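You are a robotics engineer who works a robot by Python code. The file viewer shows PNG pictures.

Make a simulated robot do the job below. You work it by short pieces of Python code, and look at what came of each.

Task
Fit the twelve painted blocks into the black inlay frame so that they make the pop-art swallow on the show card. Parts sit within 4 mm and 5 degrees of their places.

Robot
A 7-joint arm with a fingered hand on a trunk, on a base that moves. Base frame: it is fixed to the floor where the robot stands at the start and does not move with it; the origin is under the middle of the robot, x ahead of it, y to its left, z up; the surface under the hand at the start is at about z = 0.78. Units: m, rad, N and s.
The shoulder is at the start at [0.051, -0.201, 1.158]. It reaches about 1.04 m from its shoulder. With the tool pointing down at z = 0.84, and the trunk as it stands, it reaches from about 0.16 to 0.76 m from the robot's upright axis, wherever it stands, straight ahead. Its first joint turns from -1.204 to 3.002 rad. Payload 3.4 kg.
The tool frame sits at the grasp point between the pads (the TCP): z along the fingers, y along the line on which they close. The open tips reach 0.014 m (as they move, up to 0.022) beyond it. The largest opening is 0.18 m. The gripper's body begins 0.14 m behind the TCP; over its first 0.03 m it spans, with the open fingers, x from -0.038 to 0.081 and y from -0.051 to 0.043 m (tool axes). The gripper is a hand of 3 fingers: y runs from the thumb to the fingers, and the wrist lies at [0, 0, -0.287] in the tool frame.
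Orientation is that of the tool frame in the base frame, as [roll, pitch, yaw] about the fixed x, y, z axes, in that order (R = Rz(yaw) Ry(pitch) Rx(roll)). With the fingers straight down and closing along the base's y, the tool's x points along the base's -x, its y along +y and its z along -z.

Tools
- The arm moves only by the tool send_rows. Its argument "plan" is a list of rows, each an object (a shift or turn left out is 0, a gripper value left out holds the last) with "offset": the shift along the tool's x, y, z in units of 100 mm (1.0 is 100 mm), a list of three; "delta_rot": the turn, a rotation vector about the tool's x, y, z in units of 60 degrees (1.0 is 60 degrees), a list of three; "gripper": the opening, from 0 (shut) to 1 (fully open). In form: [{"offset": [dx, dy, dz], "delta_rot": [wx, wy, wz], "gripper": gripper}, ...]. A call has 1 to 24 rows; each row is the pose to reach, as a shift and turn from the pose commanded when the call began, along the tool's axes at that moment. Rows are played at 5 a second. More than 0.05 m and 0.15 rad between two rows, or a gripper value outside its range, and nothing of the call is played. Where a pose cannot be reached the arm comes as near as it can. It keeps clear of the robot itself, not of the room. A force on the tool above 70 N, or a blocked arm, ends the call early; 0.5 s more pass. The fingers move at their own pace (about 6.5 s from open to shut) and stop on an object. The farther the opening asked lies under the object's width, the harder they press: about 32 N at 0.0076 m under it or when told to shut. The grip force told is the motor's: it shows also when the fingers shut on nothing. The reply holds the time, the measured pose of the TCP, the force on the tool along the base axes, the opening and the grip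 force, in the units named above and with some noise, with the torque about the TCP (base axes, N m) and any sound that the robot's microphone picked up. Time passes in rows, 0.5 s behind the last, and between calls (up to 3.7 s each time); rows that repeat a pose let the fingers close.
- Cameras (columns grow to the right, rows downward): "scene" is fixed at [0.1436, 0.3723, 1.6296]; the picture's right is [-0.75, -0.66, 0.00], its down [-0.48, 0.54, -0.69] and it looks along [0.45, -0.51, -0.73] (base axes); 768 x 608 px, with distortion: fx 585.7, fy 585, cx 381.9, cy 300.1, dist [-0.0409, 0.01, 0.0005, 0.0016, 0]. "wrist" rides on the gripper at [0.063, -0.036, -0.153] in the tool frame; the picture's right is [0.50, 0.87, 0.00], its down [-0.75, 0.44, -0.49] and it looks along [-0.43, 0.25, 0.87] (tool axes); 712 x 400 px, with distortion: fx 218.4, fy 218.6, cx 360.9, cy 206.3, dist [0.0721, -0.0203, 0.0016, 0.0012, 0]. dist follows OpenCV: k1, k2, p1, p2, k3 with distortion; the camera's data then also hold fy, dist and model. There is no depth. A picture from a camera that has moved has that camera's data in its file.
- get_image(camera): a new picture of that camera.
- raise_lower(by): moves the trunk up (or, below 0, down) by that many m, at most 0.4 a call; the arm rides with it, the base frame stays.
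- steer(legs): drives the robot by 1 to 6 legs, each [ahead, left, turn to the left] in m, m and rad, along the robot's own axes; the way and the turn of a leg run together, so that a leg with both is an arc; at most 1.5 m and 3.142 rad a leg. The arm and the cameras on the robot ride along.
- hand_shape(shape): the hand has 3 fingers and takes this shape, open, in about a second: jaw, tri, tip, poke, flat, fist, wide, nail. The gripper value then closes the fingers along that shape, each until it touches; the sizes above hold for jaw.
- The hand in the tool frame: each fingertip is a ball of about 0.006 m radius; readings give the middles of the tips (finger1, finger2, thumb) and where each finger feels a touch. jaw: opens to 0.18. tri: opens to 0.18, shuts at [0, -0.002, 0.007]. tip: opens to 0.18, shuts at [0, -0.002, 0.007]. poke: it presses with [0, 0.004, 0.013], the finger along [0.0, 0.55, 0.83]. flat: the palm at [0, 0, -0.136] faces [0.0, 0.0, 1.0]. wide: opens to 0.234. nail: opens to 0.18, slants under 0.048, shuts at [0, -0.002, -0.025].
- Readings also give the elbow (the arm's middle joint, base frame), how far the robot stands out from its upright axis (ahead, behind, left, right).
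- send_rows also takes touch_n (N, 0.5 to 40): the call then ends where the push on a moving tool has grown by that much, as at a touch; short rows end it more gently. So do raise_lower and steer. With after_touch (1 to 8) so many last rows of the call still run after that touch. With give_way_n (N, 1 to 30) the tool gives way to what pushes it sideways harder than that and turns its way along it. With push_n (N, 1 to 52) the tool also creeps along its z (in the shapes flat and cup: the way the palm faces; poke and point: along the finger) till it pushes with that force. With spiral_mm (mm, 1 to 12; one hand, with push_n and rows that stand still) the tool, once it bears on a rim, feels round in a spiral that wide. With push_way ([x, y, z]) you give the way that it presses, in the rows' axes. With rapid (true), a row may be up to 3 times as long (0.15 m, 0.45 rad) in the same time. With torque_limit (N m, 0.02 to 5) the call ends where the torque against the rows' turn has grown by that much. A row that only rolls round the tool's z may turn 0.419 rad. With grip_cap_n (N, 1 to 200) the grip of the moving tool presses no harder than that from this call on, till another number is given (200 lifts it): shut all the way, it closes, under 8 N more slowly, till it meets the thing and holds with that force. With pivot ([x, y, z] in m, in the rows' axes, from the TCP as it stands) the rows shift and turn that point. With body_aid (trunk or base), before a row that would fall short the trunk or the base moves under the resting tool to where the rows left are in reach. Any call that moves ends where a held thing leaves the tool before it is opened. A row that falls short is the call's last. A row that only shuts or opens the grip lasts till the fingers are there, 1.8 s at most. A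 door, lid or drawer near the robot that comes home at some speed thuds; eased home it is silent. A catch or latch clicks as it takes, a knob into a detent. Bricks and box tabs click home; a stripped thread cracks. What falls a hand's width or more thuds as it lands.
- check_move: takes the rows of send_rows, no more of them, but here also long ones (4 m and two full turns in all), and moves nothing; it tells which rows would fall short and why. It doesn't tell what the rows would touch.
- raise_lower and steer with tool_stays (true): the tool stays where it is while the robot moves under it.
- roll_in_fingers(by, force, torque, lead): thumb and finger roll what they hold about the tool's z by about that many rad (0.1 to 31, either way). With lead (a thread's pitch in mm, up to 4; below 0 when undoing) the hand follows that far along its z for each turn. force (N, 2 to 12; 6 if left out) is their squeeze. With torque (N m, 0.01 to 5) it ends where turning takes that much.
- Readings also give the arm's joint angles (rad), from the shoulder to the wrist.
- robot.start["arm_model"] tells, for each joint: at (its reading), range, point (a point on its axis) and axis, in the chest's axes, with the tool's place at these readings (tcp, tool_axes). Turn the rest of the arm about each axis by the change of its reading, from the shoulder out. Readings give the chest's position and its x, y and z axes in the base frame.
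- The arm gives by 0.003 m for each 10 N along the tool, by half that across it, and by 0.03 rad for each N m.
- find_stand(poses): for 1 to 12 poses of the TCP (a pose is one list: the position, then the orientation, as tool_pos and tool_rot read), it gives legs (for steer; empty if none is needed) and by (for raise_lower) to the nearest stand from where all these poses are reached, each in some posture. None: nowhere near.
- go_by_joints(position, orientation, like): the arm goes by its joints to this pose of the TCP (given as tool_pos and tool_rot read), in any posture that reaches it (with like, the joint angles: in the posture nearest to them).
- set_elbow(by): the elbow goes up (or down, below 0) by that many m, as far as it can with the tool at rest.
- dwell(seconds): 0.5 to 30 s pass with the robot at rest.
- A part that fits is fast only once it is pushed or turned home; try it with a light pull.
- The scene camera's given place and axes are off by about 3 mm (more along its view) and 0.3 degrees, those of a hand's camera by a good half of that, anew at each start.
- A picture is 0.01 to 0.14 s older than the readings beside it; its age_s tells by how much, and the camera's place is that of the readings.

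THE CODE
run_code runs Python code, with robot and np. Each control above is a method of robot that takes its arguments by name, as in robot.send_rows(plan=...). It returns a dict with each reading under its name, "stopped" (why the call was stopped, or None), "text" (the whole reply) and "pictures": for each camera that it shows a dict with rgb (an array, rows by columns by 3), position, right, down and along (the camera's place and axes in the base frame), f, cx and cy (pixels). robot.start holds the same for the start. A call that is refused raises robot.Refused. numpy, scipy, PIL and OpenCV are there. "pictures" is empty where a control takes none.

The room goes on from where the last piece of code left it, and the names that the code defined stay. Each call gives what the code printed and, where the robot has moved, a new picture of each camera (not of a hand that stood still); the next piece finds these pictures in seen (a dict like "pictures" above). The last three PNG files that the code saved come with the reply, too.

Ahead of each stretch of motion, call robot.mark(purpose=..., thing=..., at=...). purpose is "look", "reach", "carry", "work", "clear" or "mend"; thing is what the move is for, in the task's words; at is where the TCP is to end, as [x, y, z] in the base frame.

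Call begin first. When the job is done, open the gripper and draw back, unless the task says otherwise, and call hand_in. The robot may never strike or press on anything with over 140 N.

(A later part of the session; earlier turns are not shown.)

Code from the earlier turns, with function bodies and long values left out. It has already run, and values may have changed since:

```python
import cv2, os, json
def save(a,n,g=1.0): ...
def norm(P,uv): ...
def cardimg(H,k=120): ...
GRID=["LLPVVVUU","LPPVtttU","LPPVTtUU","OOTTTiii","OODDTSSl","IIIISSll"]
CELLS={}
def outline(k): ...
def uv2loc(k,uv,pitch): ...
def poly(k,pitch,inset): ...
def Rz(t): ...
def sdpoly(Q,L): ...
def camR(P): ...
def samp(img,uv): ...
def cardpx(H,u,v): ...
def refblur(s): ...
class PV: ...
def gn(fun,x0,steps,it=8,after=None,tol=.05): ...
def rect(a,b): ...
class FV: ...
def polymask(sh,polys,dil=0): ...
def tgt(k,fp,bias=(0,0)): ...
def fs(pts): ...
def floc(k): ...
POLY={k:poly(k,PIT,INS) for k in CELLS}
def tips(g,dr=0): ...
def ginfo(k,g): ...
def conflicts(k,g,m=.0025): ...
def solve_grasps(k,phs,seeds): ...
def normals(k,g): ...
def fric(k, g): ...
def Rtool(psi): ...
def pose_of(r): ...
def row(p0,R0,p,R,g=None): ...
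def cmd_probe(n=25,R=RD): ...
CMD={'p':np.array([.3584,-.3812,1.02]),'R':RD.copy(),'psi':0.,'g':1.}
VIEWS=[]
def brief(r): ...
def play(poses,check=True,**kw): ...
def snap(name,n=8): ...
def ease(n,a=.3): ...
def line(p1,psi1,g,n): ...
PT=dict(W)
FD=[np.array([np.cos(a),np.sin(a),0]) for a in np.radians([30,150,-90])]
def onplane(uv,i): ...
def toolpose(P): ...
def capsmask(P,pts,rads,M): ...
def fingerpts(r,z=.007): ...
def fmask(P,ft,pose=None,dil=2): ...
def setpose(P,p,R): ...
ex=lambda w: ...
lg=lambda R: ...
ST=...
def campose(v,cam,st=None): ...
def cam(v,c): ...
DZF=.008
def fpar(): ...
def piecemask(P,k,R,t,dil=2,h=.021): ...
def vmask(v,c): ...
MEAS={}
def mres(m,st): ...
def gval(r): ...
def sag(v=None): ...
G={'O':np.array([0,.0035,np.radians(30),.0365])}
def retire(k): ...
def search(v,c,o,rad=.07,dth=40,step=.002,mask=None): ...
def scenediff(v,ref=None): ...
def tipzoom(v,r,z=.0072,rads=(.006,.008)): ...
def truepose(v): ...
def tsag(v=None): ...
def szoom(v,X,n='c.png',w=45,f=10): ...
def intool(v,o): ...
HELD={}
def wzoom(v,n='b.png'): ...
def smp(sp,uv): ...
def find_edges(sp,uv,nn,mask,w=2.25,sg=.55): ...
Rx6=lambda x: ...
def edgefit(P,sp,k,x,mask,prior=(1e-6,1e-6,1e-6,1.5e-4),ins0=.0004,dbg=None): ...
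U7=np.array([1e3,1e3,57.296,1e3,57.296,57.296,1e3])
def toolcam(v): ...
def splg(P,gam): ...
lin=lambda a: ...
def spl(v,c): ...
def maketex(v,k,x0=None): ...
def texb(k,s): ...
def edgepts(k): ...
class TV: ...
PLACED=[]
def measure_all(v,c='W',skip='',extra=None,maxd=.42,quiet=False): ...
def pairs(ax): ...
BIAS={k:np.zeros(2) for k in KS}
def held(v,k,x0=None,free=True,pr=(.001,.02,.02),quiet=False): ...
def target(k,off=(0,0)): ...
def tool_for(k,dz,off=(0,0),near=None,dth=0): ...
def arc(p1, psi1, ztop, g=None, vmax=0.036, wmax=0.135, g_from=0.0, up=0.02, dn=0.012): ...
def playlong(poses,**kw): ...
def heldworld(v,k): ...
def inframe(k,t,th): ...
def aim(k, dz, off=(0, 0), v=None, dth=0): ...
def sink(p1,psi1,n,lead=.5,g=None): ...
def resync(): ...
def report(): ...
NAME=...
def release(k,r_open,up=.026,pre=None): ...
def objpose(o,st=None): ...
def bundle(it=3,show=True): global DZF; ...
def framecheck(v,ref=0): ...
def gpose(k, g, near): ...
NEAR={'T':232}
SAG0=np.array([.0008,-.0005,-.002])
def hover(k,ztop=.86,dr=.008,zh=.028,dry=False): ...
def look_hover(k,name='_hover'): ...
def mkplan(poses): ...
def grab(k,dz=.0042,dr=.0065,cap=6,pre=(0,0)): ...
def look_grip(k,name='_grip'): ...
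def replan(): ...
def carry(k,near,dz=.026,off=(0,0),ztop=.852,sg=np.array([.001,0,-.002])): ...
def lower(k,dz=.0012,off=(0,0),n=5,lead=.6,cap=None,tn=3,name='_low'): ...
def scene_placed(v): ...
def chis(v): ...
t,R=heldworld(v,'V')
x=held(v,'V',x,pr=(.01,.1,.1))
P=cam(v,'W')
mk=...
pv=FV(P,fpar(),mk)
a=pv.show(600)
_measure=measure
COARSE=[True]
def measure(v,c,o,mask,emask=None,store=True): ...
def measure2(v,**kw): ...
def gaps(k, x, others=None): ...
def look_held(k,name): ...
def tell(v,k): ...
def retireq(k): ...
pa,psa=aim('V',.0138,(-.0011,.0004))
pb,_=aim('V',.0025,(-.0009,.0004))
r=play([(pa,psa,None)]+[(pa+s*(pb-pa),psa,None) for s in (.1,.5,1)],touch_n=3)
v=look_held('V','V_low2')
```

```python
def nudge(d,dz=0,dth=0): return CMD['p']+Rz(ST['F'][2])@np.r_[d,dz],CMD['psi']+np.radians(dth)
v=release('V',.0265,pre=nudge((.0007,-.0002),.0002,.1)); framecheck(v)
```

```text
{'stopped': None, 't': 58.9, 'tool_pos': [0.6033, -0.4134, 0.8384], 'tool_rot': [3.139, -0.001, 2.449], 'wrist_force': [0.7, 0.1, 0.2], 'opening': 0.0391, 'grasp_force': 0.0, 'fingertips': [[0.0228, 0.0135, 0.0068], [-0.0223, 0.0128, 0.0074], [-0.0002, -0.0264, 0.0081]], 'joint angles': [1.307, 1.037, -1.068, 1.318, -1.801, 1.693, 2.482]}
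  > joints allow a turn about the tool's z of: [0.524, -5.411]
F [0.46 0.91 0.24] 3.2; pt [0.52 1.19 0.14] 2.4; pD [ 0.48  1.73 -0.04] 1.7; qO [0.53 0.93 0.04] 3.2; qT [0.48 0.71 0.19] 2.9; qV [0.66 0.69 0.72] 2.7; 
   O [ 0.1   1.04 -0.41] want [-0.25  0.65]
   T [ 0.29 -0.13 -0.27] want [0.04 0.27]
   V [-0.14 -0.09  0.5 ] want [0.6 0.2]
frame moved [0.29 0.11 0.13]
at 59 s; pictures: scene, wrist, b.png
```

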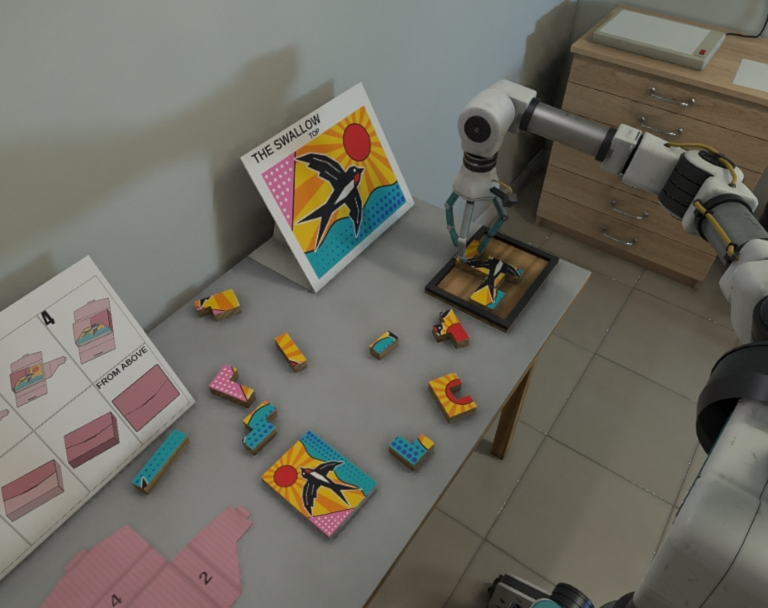

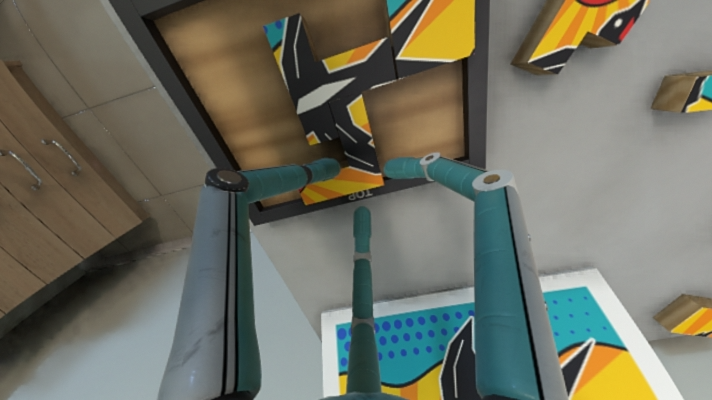

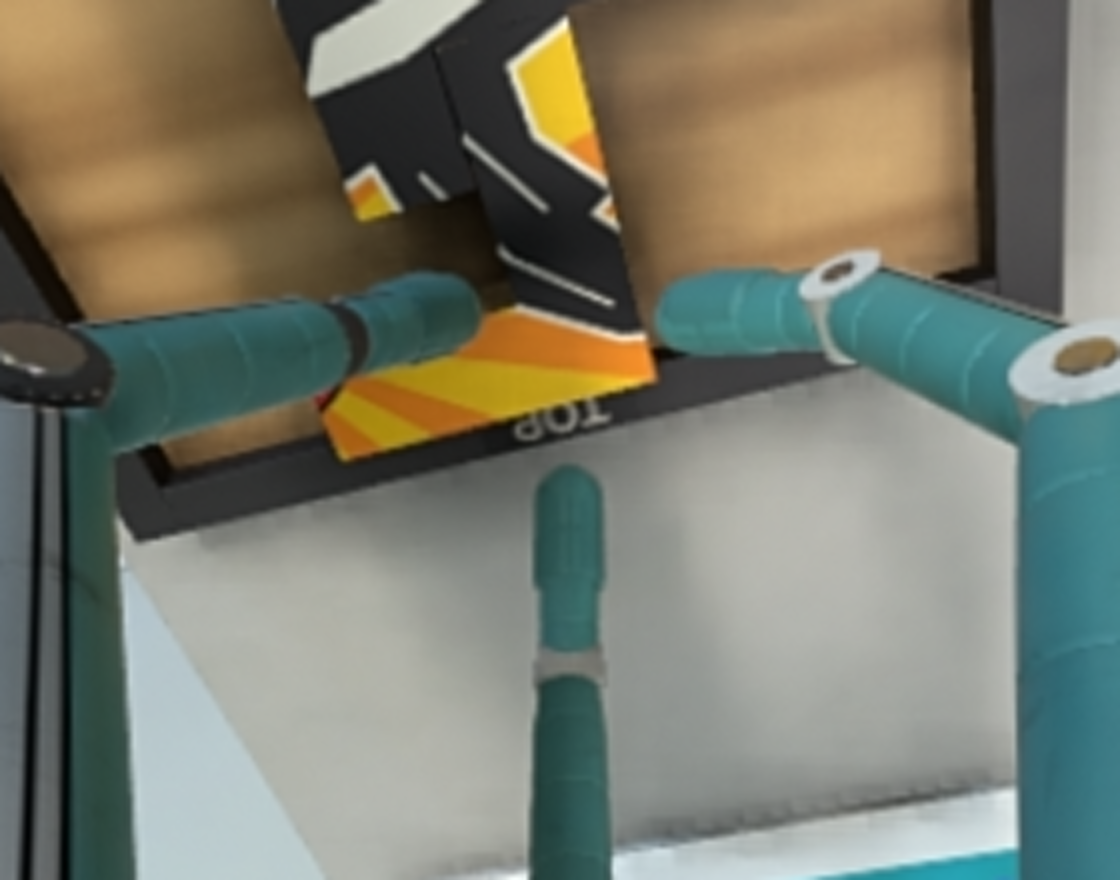

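```python
p0=CMD['p'].copy(); psi=CMD['psi']; Rf=Rz(ST['F'][2]); zt_=ST['zt'][0]+DZF+.0073-tsag()[0][2]; dz=zt_-p0[2]; print(dz)
pe=p0+Rf@[.006,0,dz]
robot.mark(purpose='work',thing=NAME['V'],at=pe.tolist())
r=play([(p0+Rf@[a,0,dz*s],psi,None) for a,s in ((.0003,.25),(.001,.7),(.0017,1),(.0042,1),(.006,1))])
retireq('V'); v=snap('V_push'); measure2(v); report(); wzoom(v)
```

```text
-0.024309862064932686
{'stopped': None, 't': 60.6, 'tool_pos': [0.6089, -0.4118, 0.8143], 'tool_rot': [3.139, -0.001, 2.449], 'wrist_force': [-0.3, 0.9, 0.2], 'opening': 0.0413, 'grasp_force': 0.1, 'fingertips': [[0.0228, 0.0135, 0.0068], [-0.0223, 0.0128, 0.0074], [-0.0001, -0.0288, 0.0067]], 'joint angles': [1.278, 1.019, -1.075, 1.29, -1.815, 1.653, 2.471]}
  > touch: [-, -, [-0.0037, -0.0242, 0.0076]]
  > joints allow a turn about the tool's z of: [0.524, -5.411]

F [-0.01  0.02  0.1 ] 3.1; pt [-0.03  0.12  0.09] 2.4; qO [-0.03 -0.   -0.12] 3.2; qT [-0.07 -0.04  0.01] 3.3; qV [-0.06 -0.06 -0.03] 3.1; 
{'F': 12, 'pt': 4, 'qO': 13, 'qT': 3, 'qV': 17}
   O [ 0.08  1.01 -0.44] want [-0.25  0.65]
   T [ 0.24 -0.19 -0.24] want [0.04 0.27]
   V [ 1.57 -0.19  0.07] want [0.6 0.2]
at 61 s; pictures: scene, wrist, b.png
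```

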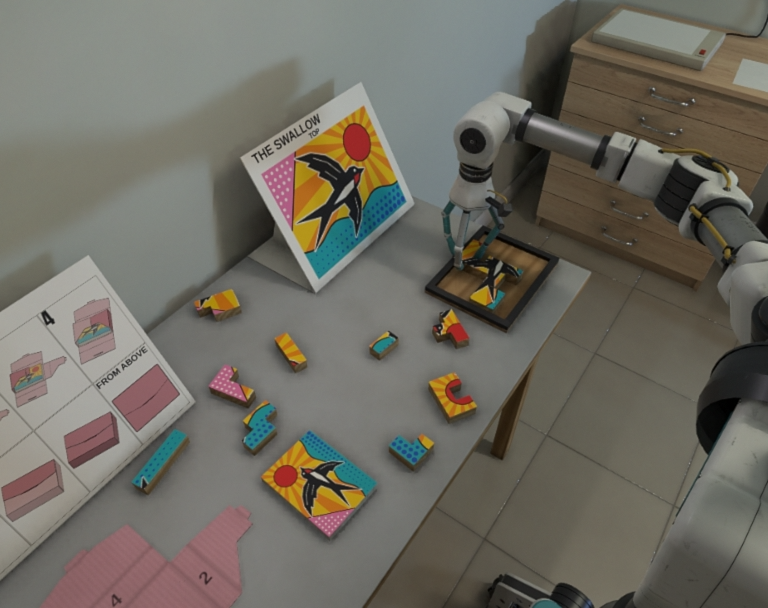

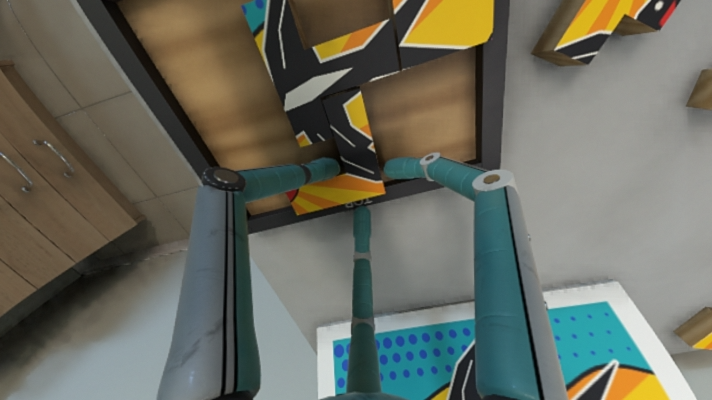

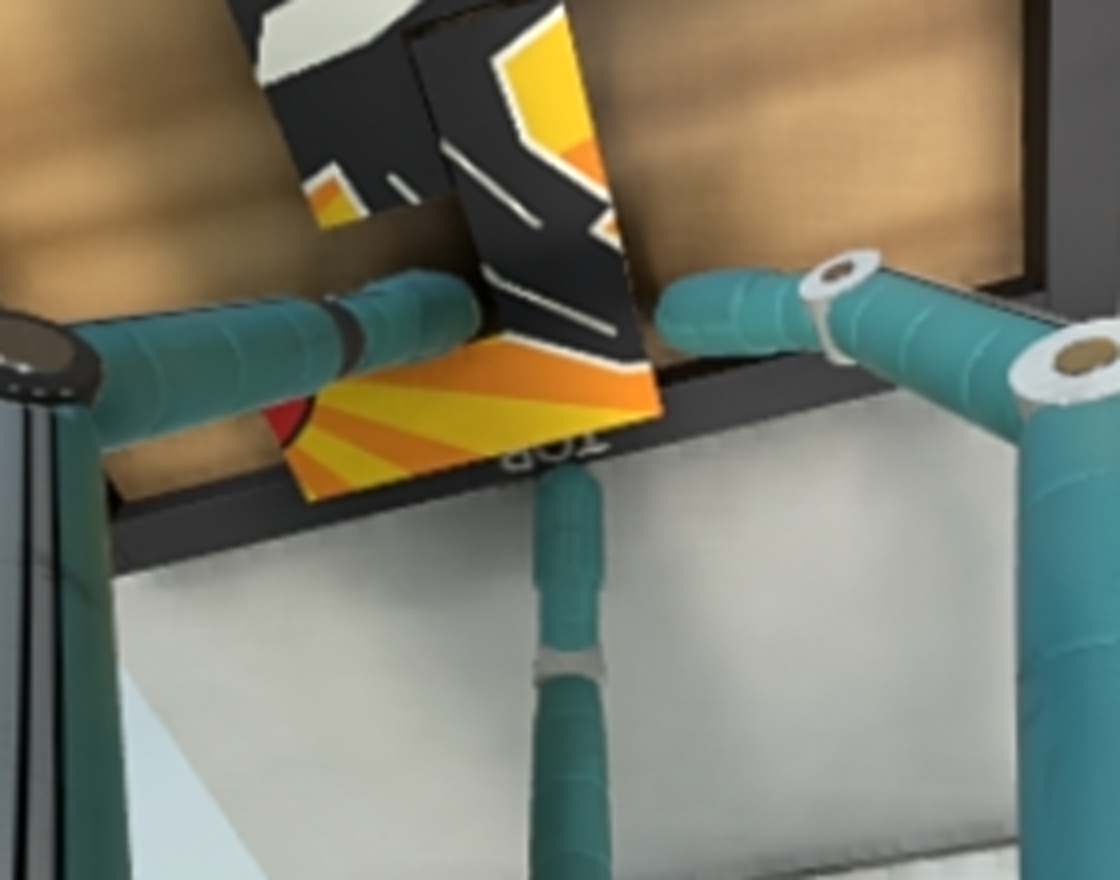

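```python
def hover(k,ztop=.86,dr=.009,zh=.028,dry=False,back=None):
    c,psi=gpose(k,G[k],NEAR[k]); p0=CMD['p'].copy(); pre=[]
    if back is not None: CMD['p']=p0+back; pre=[(p0+back,CMD['psi'],None)]
    poses=pre+arc(np.r_[c,ST['zt'][0]+zh]-SAG0,psi,ztop,gval(G[k][3]+dr),wmax=.148,g_from=3); CMD['p']=p0
    t=robot.check_move(plan=mkplan(poses[::-3][::-1]+[(np.r_[c,.804],psi,None)]))['text']; print(len(poses),np.degrees(psi).round(1),t.split('\n')[0])
    if dry or 'every row is in reach' not in t: return
    robot.mark(purpose='reach',thing=NAME[k],at=[*c,ST['zt'][0]+.004])
    playlong(poses); return look_hover(k)
SAG0=np.array([.0006,.0005,-.0012])
retireq('V')
G['i']=np.array([-.006,0,0,.0225]); NEAR['i']=165
v=hover('i',back=Rf@[-.0035,0,.001],dr=.010)
framecheck(v); scene_placed(v)
```

```text
35 165.3 every row is in reach
{'stopped': None, 't': 64.7, 'tool_pos': [0.6499, -0.2212, 0.8604], 'tool_rot': [-3.14, -0.001, -2.112], 'wrist_force': [-0.3, 0.4, -0.6], 'opening': 0.052, 'grasp_force': 0.0, 'fingertips': [[0.0281, 0.0157, 0.0072], [-0.028, 0.016, 0.0077], [-0.0003, -0.0328, 0.0068]], 'joint angles': [1.443, 0.693, -1.18, 1.278, -1.82, 1.744, 1.068]}
  > joints allow a turn about the tool's z of: [1.92, -4.014]
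{'stopped': None, 't': 68.6, 'tool_pos': [0.7024, -0.0176, 0.8257], 'tool_rot': [3.136, 0.002, -0.255], 'wrist_force': [0.4, 0.0, 0.5], 'opening': 0.052, 'grasp_force': 0.0, 'fingertips': [[0.0281, 0.0157, 0.0072], [-0.028, 0.016, 0.0077], [-0.0003, -0.0328, 0.0068]], 'joint angles': [1.522, 0.208, -1.335, 0.859, -1.824, 1.627, -0.688]}
  > joints allow a turn about the tool's z of: [3.665, -2.269]
search 25.9 [-2.  0.  0.]
pL [-1.56 -0.02  0.11] 1.5; pU [-2.93 -1.25  0.11] 1.5; pi [-1.63 -1.01 -0.02] 1.5; pD [-2.37 -1.69  0.37] 1.4; pl [-3.79 -0.3   0.74] 1.6; 
   edges [(82, -0.0), (21, 0.22), (88, -0.02), (28, 0.06)]
tex i [ 0.07  0.04  0.01  0.   -0.   -0.    0.37]

sag [ 0.2  1.8 -1.7 -3.5  1.6  0.6]
frame moved [0.6  0.44 0.21]
  scene O [ 0.08  0.88 -0.32]
  scene T [ 0.06 -0.31 -0.08]
  scene V [0.75 0.1  0.18]
at 69 s; pictures: scene, wrist, a.png, b.png
```

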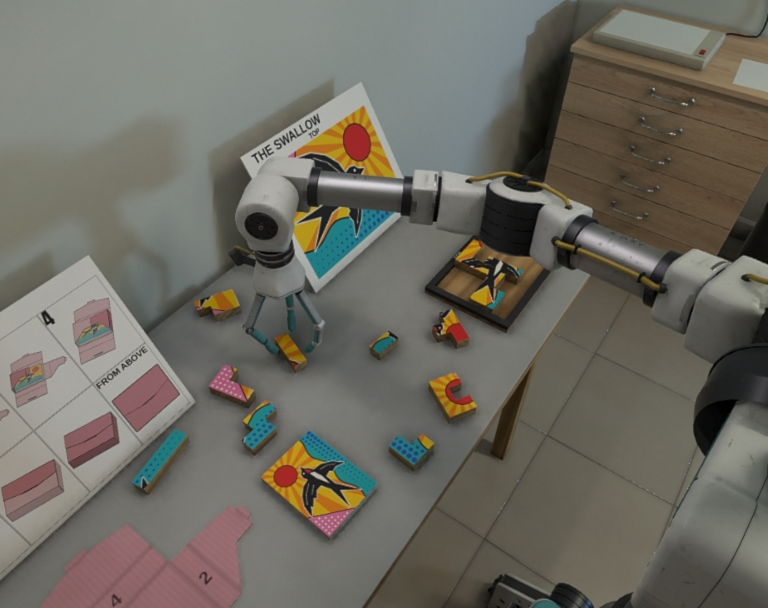

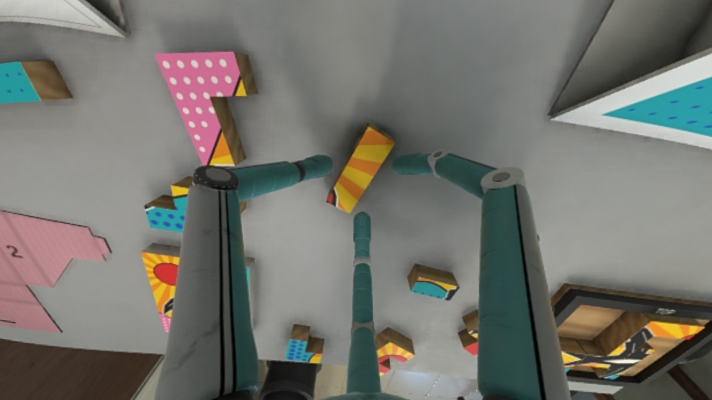

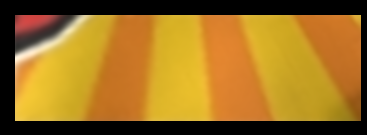

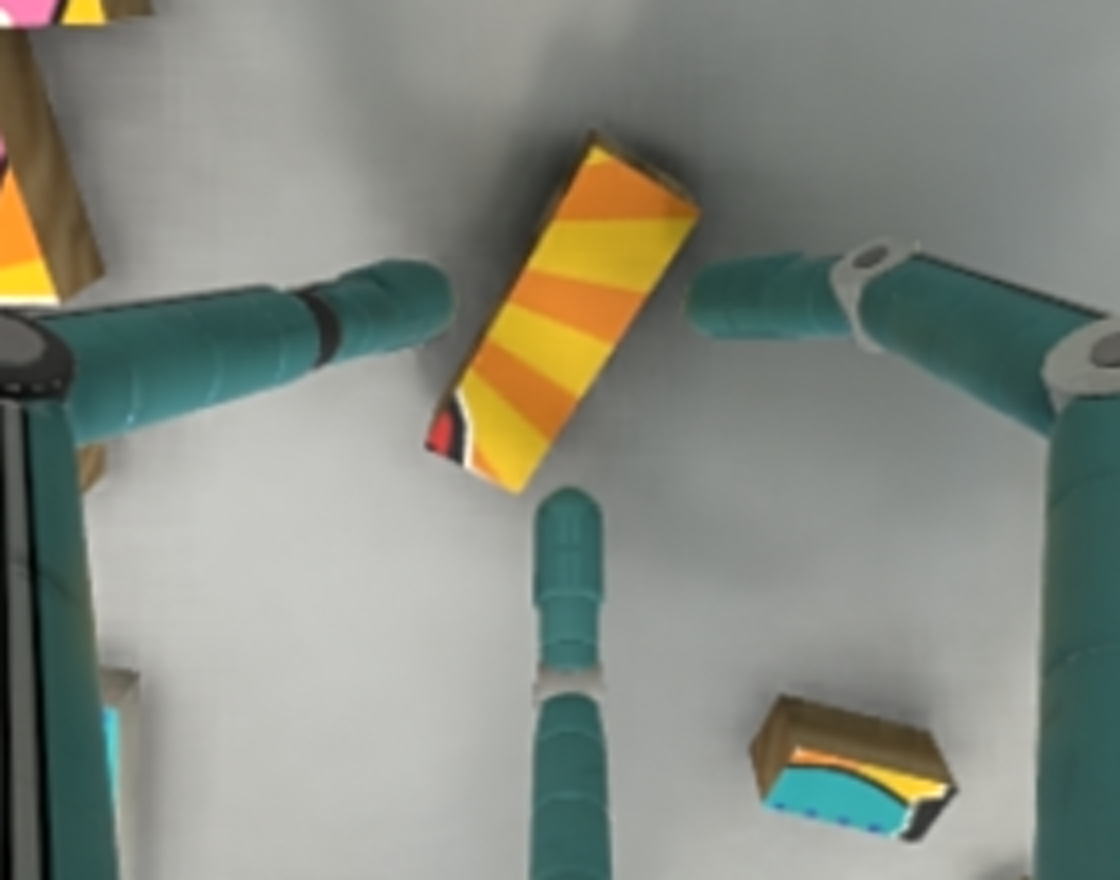

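```python
v=grab('i',dz=.003,dr=.010,pre=(-.0015,0),cap=7)
ST['qV'][:2]-=(Rf@[.0007,0,0])[:2]
replan()
```

```text
{'stopped': None, 't': 70.4, 'tool_pos': [0.7033, -0.0179, 0.8024], 'tool_rot': [3.138, 0.002, -0.255], 'wrist_force': [-0.6, 0.2, 0.3], 'opening': 0.0323, 'grasp_force': 6.9, 'fingertips': [[0.0157, 0.0107, 0.0077], [-0.0182, 0.0106, 0.0071], [-0.0001, -0.0245, 0.0071]], 'joint angles': [1.494, 0.204, -1.346, 0.841, -1.834, 1.592, -0.7]}
  > touch: [[0.0149, 0.0058, 0.0069], [-0.0182, 0.0055, 0.0077], [0.0001, -0.0198, 0.0068]]
  > joints allow a turn about the tool's z of: [3.665, -2.269]

sag [ 1.5  1.6 -1.5 -4.   1.6  1.5]
was  i [  1.1   -5.76 -90.07  -3.06  -0.24   0.03]
held i [  1.28  -7.76 -89.69  -3.35  -0.09  -0.15] 2.8
held i [  1.18  -7.8  -89.65  -3.06  -0.24   0.03] 2.8
#I:0.8 #L:0.3 #O:-0.0 DT:1.3 IS:1.4 LP:1.0 OD:1.3 OT:1.9 PV:1.0 Sl:0.9 TS:1.1 Ti:0.8 Tt:1.1 U#:0.2 VT:0.9 VU:1.5 Vt:1.3 i#:0.6 l#:0.2 tU:0.9
#L:0.3 #P:0.7 #U:0.4 #V:-0.1 DI:1.1 I#:0.3 LO:1.3 LP:1.1 OI:1.4 PO:0.9 PT:0.7 S#:0.9 Sl:1.2 TD:1.1 TS:1.0 Ui:1.1 Ut:0.6 VT:1.5 Vt:1.0 iS:1.0 il:1.5 l#:0.4 tT:1.1 tU:0.8 ti:1.1
{'L': [0.66, 0.61], 'P': [0.29, 0.32], 'U': [0.6, -0.79], 't': [0.68, -0.62], 'i': [0.24, -0.34], 'D': [-0.18, 0.4], 'S': [-0.07, -0.56], 'l': [-0.54, -0.74], 'I': [-0.6, 0.17]}
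at 70 s; pictures: scene, wrist, b.png
```

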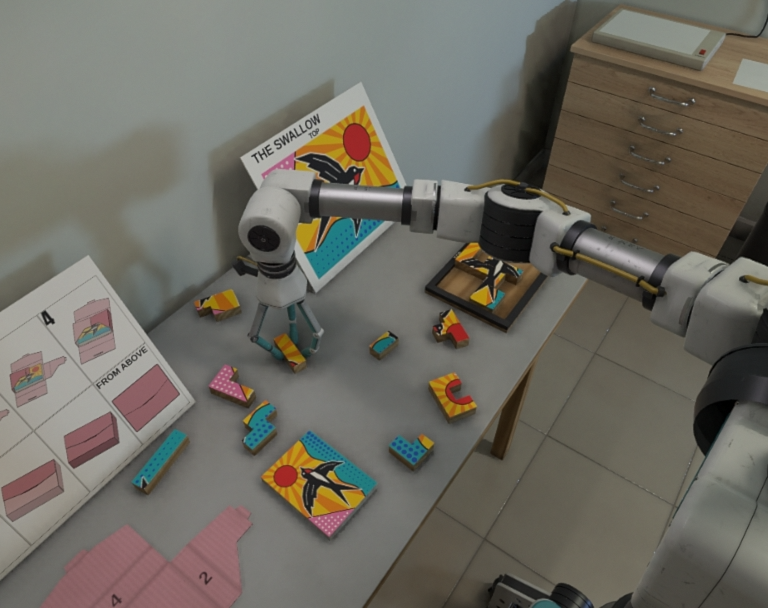

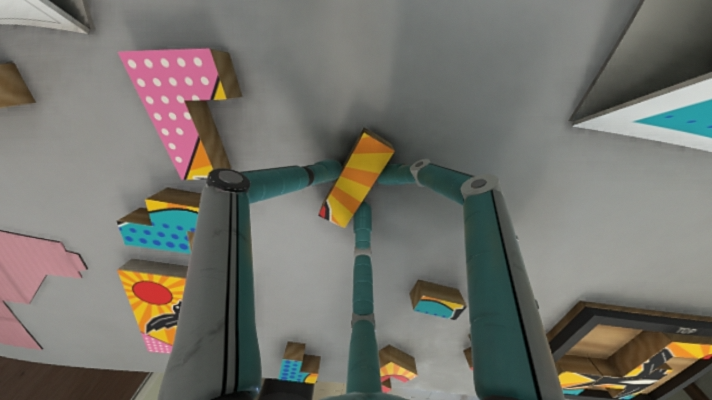

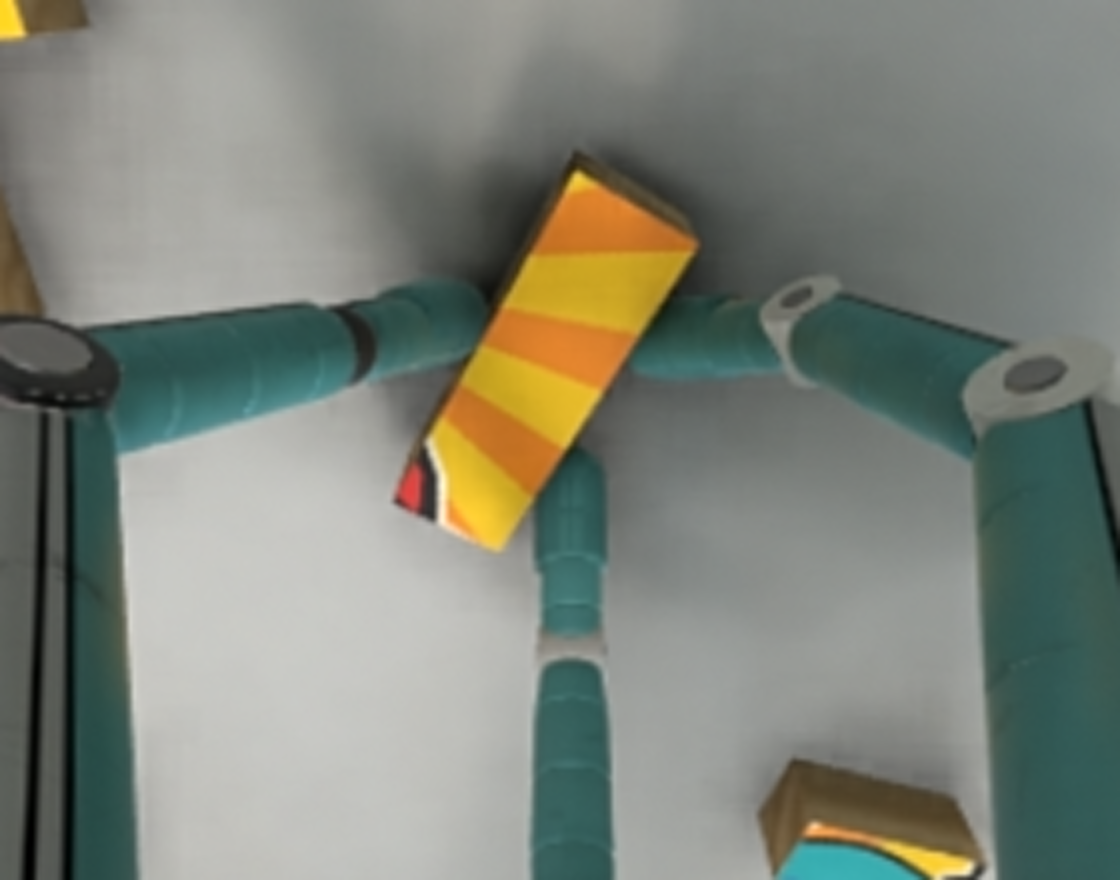

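```python
v=carry('i',96,dz=.027,off=(0,-.0006))
report()
```

```text
22 95.5 every row is in reach
{'stopped': None, 't': 75.3, 'tool_pos': [0.5286, -0.4978, 0.8384], 'tool_rot': [3.14, -0.001, -1.473], 'wrist_force': [0.0, 0.3, 0.4], 'opening': 0.028, 'grasp_force': 6.9, 'fingertips': [[0.008, 0.0097, 0.0045], [-0.0077, 0.0102, 0.0056], [0.0001, -0.0239, 0.007]], 'joint angles': [1.321, 1.307, -1.189, 1.438, -1.672, 1.597, 0.014]}
  > touch: [[0.0082, 0.0054, 0.0047], [-0.0067, 0.0046, 0.0048], [0.0, -0.0193, 0.0073]]
  > joints allow a turn about the tool's z of: [2.967, -2.967]
held i [  1.07  -9.1  -92.57  -2.55  -1.02  -0.58] 3.6

F [-0.    0.01  0.  ] 2.9; pt [-0.03 -0.17 -0.08] 4.1; qO [-0.01  0.08  0.15] 3.6; qT [-0.01  0.04  0.01] 2.7; qV [-0.01  0.02 -0.  ] 2.3; 
{'F': 2, 'pt': 2, 'qO': 2, 'qT': 1, 'qV': 0}
sag [ 1.2 -1.  -0.8 -1.4  1.3  3.7] | foot (up,left,deg) [ 1.93 -1.93 -2.72] top [ 1.57 -2.12] want [ 0.24 -0.34] 
foot above floor 28.71 28.1 29.3 tilt [ 0.59 -0.88] gaps {'lfT': 1.89, 'rt#': -1.6}
   O [ 0.08  1.   -0.42] want [-0.25  0.65]
   T [ 0.24 -0.18 -0.23] want [0.04 0.27]
   V [ 0.95 -0.01 -0.07] want [0.6 0.2]
at 75 s; pictures: scene, wrist, b.png
```

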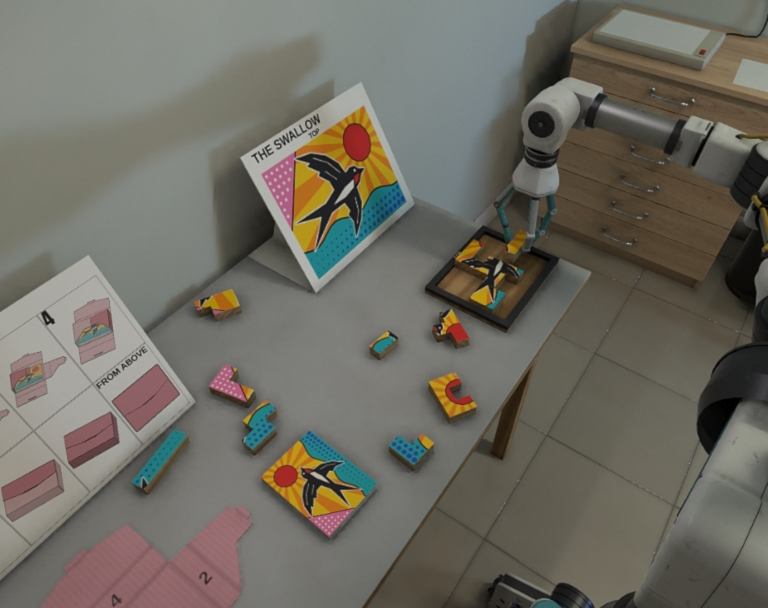

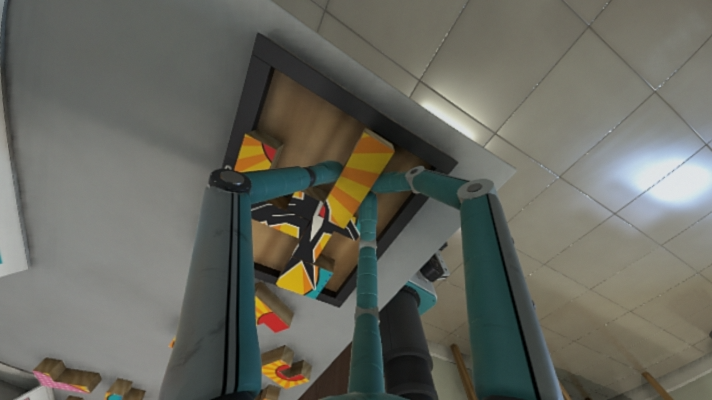

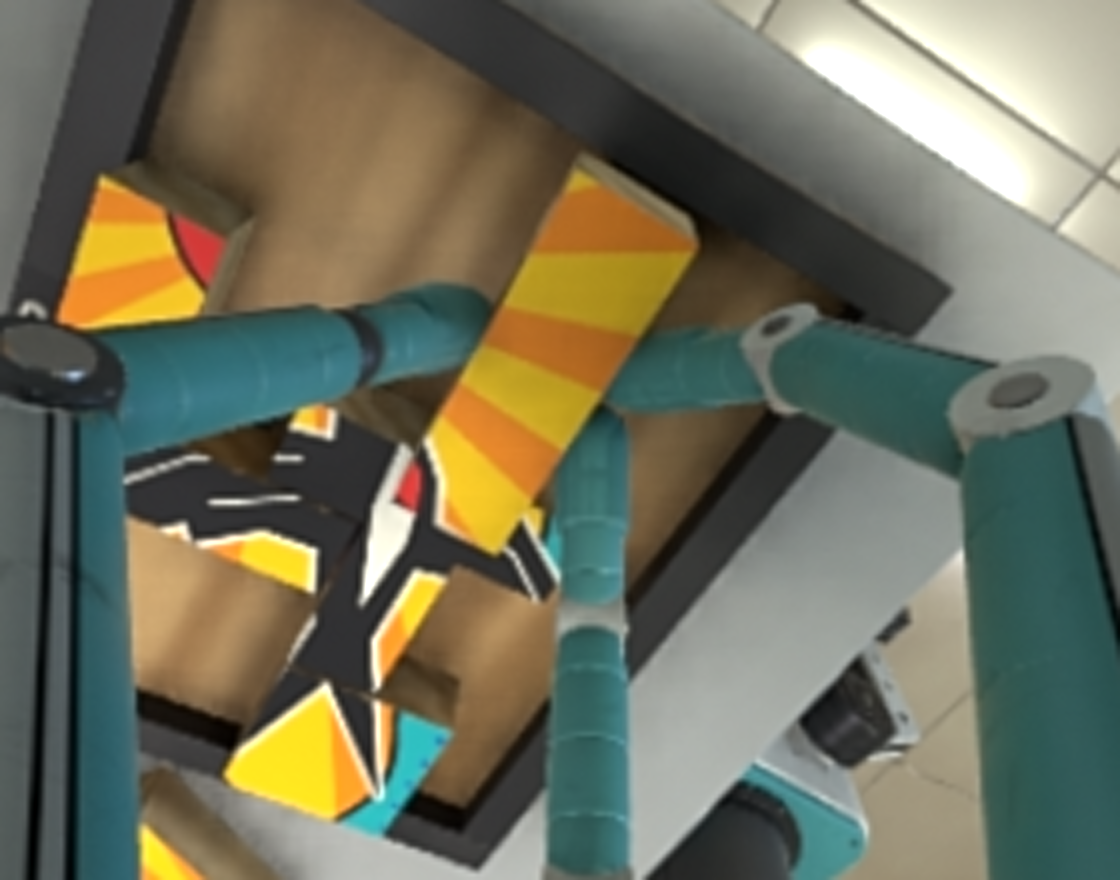

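```python
def fmask(P,ft,pose=None,dil=2):
    M=np.zeros(P['rgb'].shape[:2],np.uint8); Q=PT if pose is None else P
    for d,t in zip(FD,ft):
        t=np.array(t); lat=t-d*(t@d)-[0,0,t[2]]
        pts=[d*q[0]+[0,0,q[1]]+lat*(q[1]+.132)/.139 for q in fingerpts(t@d,t[2])]
        if pose is not None: pts=[pose[0]+pose[1]@x for x in pts]
        capsmask(Q,pts,[.009,.011,.011,.0095],M)
    if pose is not None:
        f=lambda x:pose[0]+pose[1]@np.array(x)
        capsmask(P,[f([0,0,-.16]),f([0,0,-.32])],[.06,.07],M); capsmask(P,[f([0,0,-.17]),f([.07,-.04,-.165])],[.03,.03],M)
    return cv2.dilate(M,np.ones((2*dil+1,2*dil+1),np.uint8))>0
def vmask(v,c):
    ft=v['r']['fingertips']
    if c=='W': return fmask(v['W'],ft)
    P=cam(v,'S'); p,R=toolpose(v['W']); M=np.zeros(P['rgb'].shape[:2],np.uint8)
    capsmask(P,[p+R@[0,0,-.287],np.array(v['r']['elbow'])],[.06,.09],M)
    return fmask(P,ft,(p,R))|(M>0)
v=lower('i',dz=.0135,off=(-.0008,-.0004),n=4,lead=.5)
```

```text
{'stopped': None, 't': 76.5, 'tool_pos': [0.5251, -0.4971, 0.8229], 'tool_rot': [3.139, 0.002, -1.428], 'wrist_force': [-0.3, 0.2, -0.4], 'opening': 0.028, 'grasp_force': 6.9, 'fingertips': [[0.008, 0.0097, 0.0045], [-0.0077, 0.0102, 0.0056], [0.0001, -0.0239, 0.007]], 'joint angles': [1.295, 1.311, -1.196, 1.443, -1.672, 1.564, -0.026]}
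  > touch: [[0.0084, 0.0049, 0.0048], [-0.0072, 0.0047, 0.005], [-0.0002, -0.0202, 0.0063]]
  > joints allow a turn about the tool's z of: [2.967, -2.967]
held i [  0.92  -8.85 -91.84  -2.06  -1.16  -0.1 ] 3.6

F [0.02 0.01 0.  ] 3.0; qO [0.04 0.03 0.07] 3.6; qT [-0.03 -0.03  0.  ] 2.9; qV [0.02 0.03 0.05] 2.5; 
{'F': 1, 'qO': 1, 'qT': 1, 'qV': 0}
sag [ 0.6 -0.7 -0.7 -1.3  2.4 -1.3] | foot (up,left,deg) [-1.22 -0.86  0.45] top [-1.61 -0.89] want [ 0.24 -0.34] 
foot above floor 14.03 13.8 14.3 tilt [ 0.19 -0.99] gaps {'lfT': 1.23, 'rt#': -0.01}
at 77 s; pictures: scene, wrist, b.png
```

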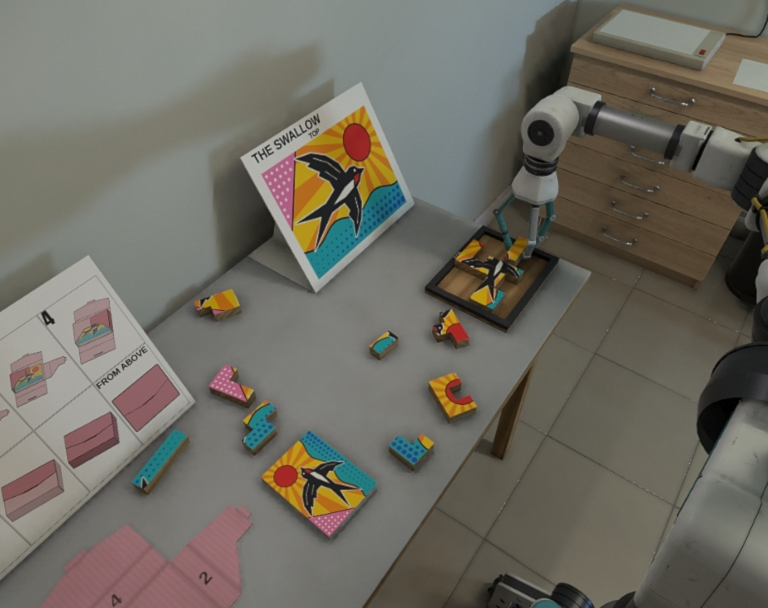

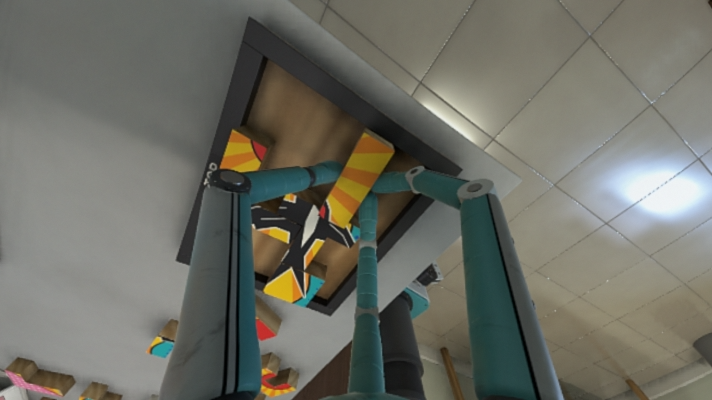

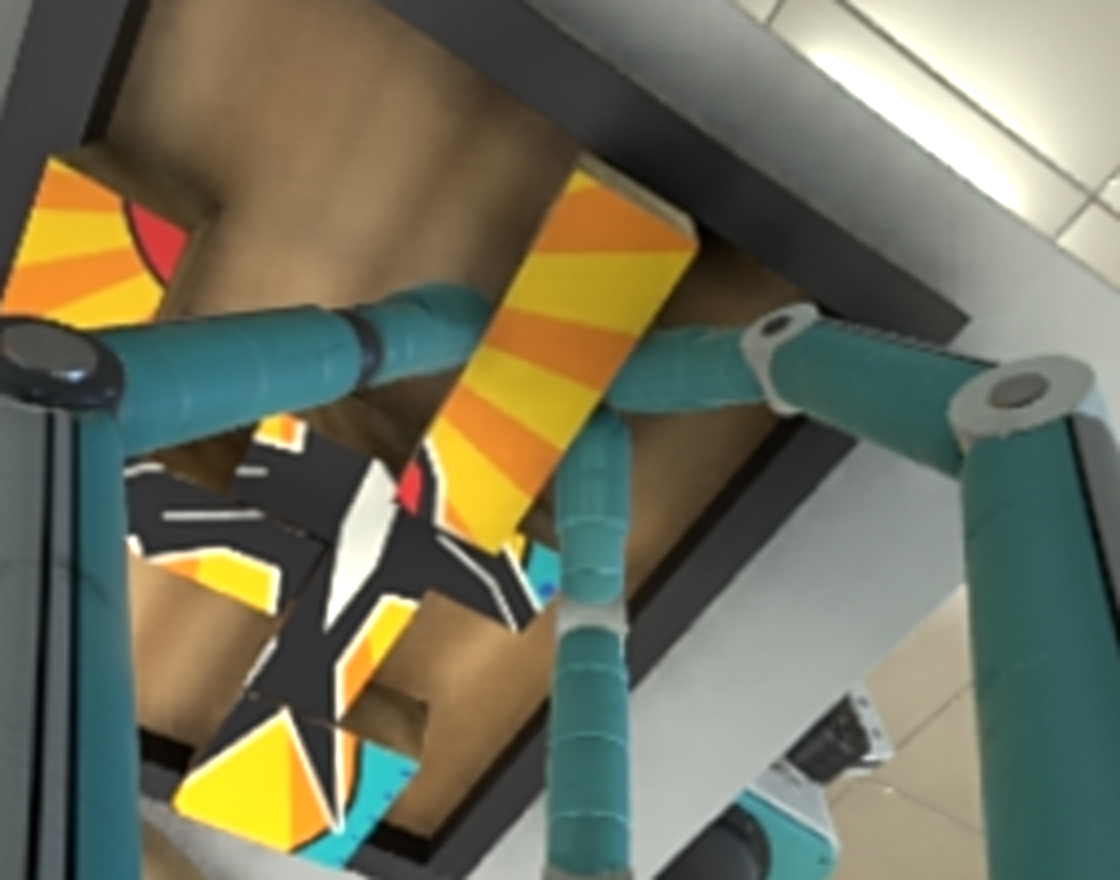

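```python
def seat(k,dz,off,off0=None,name='_seat',tn=3,dth=0):
    pb,psa=aim(k,dz,off,dth=dth); pa,_=aim(k,dz,off if off0 is None else off0,dth=dth); pa[2]=CMD['p'][2]
    r=play([(pa,psa,None)]+[(pa+s*(pb-pa),psa,None) for s in (.1,.5,1)],touch_n=tn)
    if r['stopped']: resync()
    return look_held(k,k+name+str(len(VIEWS)))
v=seat('i',.0001,(-.0011,.0003))
```

```text
{'stopped': None, 't': 77.8, 'tool_pos': [0.5259, -0.4964, 0.8103], 'tool_rot': [3.14, 0.0, -1.434], 'wrist_force': [-0.3, 0.1, 1.7], 'opening': 0.028, 'grasp_force': 6.9, 'fingertips': [[0.008, 0.0097, 0.0045], [-0.0077, 0.0102, 0.0056], [0.0001, -0.0239, 0.007]], 'joint angles': [1.274, 1.307, -1.203, 1.445, -1.677, 1.534, -0.016]}
  > touch: [[0.0076, 0.0053, 0.0047], [-0.0072, 0.005, 0.0056], [0.0001, -0.0207, 0.0075]]
  > joints allow a turn about the tool's z of: [2.967, -2.967]
held i [  0.76  -8.89 -91.73  -1.56  -2.03   1.7 ] 3.5

F [-0.04 -0.2  -0.07] 3.0; qO [ 0.06 -0.16  0.04] 3.7; qT [-0.03  0.38  0.35] 3.2; 
{'F': 18, 'qO': 2, 'qT': 36}
sag [ 0.2 -0.6 -0.5  0.7  0.5  0.1] | foot (up,left,deg) [-0.72 -0.7   0.23] top [-1.51 -0.08] want [ 0.24 -0.34] 
foot above floor 0.75 -0.8 2.3 tilt [-1.37 -2.22] gaps {'lfT': 1.2, 'rt#': 0.2}
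at 78 s; pictures: scene, wrist, b.png
```

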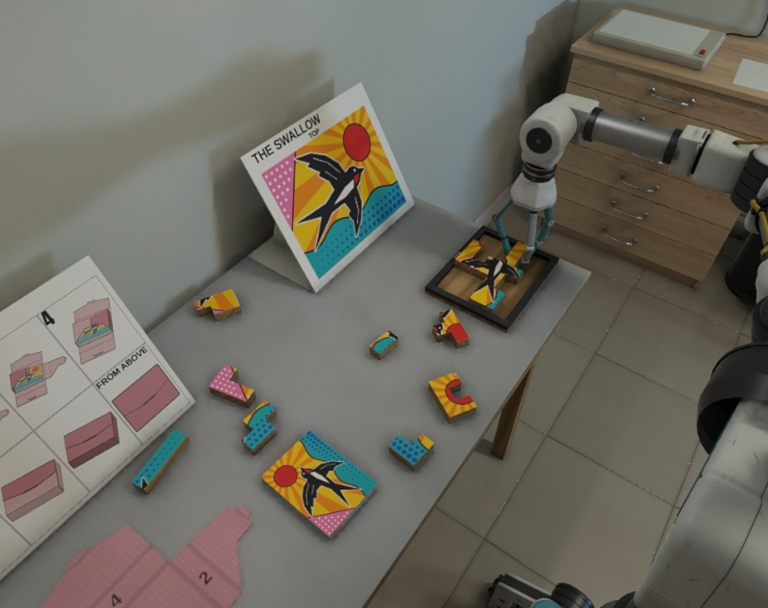

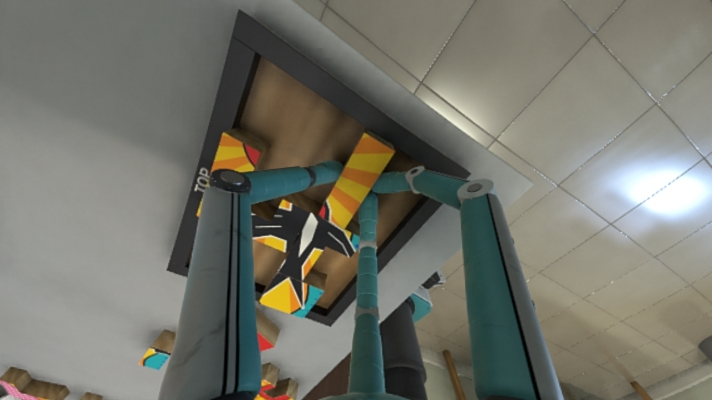

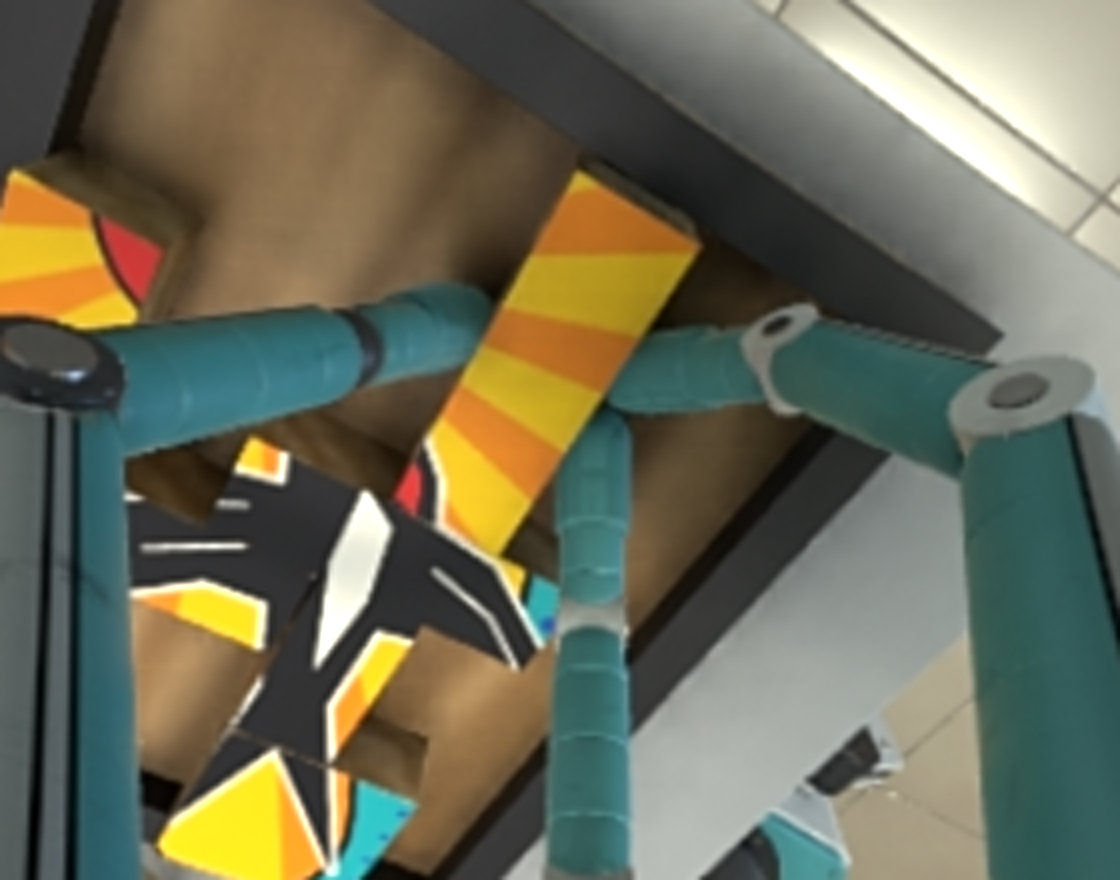

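```python
def letgo(k,r_open,pre=None,moved=''):
    p,psi=(CMD['p'].copy(),CMD['psi']) if pre is None else pre; robot.mark(purpose='clear',thing=NAME[k],at=p.tolist())
    r=play(([] if pre is None else [(p,psi,None)])+[(p,psi,gval(r_open))])
    t,R=heldworld(VIEWS[-1],k); ST['q'+k]=np.r_[t[:2],np.arctan2(R[1,0],R[0,0])]; PLACED.append(k)
    for j in moved: retireq(j)
    v=snap(k+'_open'); measure2(v); report(); wzoom(v); return v
del MEAS[(v['name'],'W','qT')]
v=letgo('i',.029,moved='TV')
```

```text
{'stopped': None, 't': 79.3, 'tool_pos': [0.526, -0.4963, 0.8089], 'tool_rot': [3.14, 0.0, -1.434], 'wrist_force': [-0.3, 0.7, 0.5], 'opening': 0.0459, 'grasp_force': 0.1, 'fingertips': [[0.0238, 0.0151, 0.0069], [-0.0251, 0.015, 0.0072], [0.0003, -0.0294, 0.0074]], 'joint angles': [1.272, 1.307, -1.203, 1.443, -1.677, 1.532, -0.016]}
  > mean force: [-0.02, 0.09, 0.67]
  > joints allow a turn about the tool's z of: [2.967, -2.967]

F [-0.02 -0.   -0.01] 2.9; qO [0.02 0.04 0.1 ] 3.6; qT [-0.01  0.01 -0.02] 3.1; qi [-0.04 -0.01  0.13] 3.5; 
{'F': 3, 'qO': 1, 'qT': 1, 'qi': 40}
   O [ 0.09  1.   -0.4 ] want [-0.25  0.65]
   T [0.32 0.75 0.32] want [0.04 0.27]
   V [ 1.05  0.03 -0.05] want [0.6 0.2]
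   i [-1.6   0.5  -0.49] want [ 0.24 -0.34]
at 79 s; pictures: scene, wrist, b.png
```

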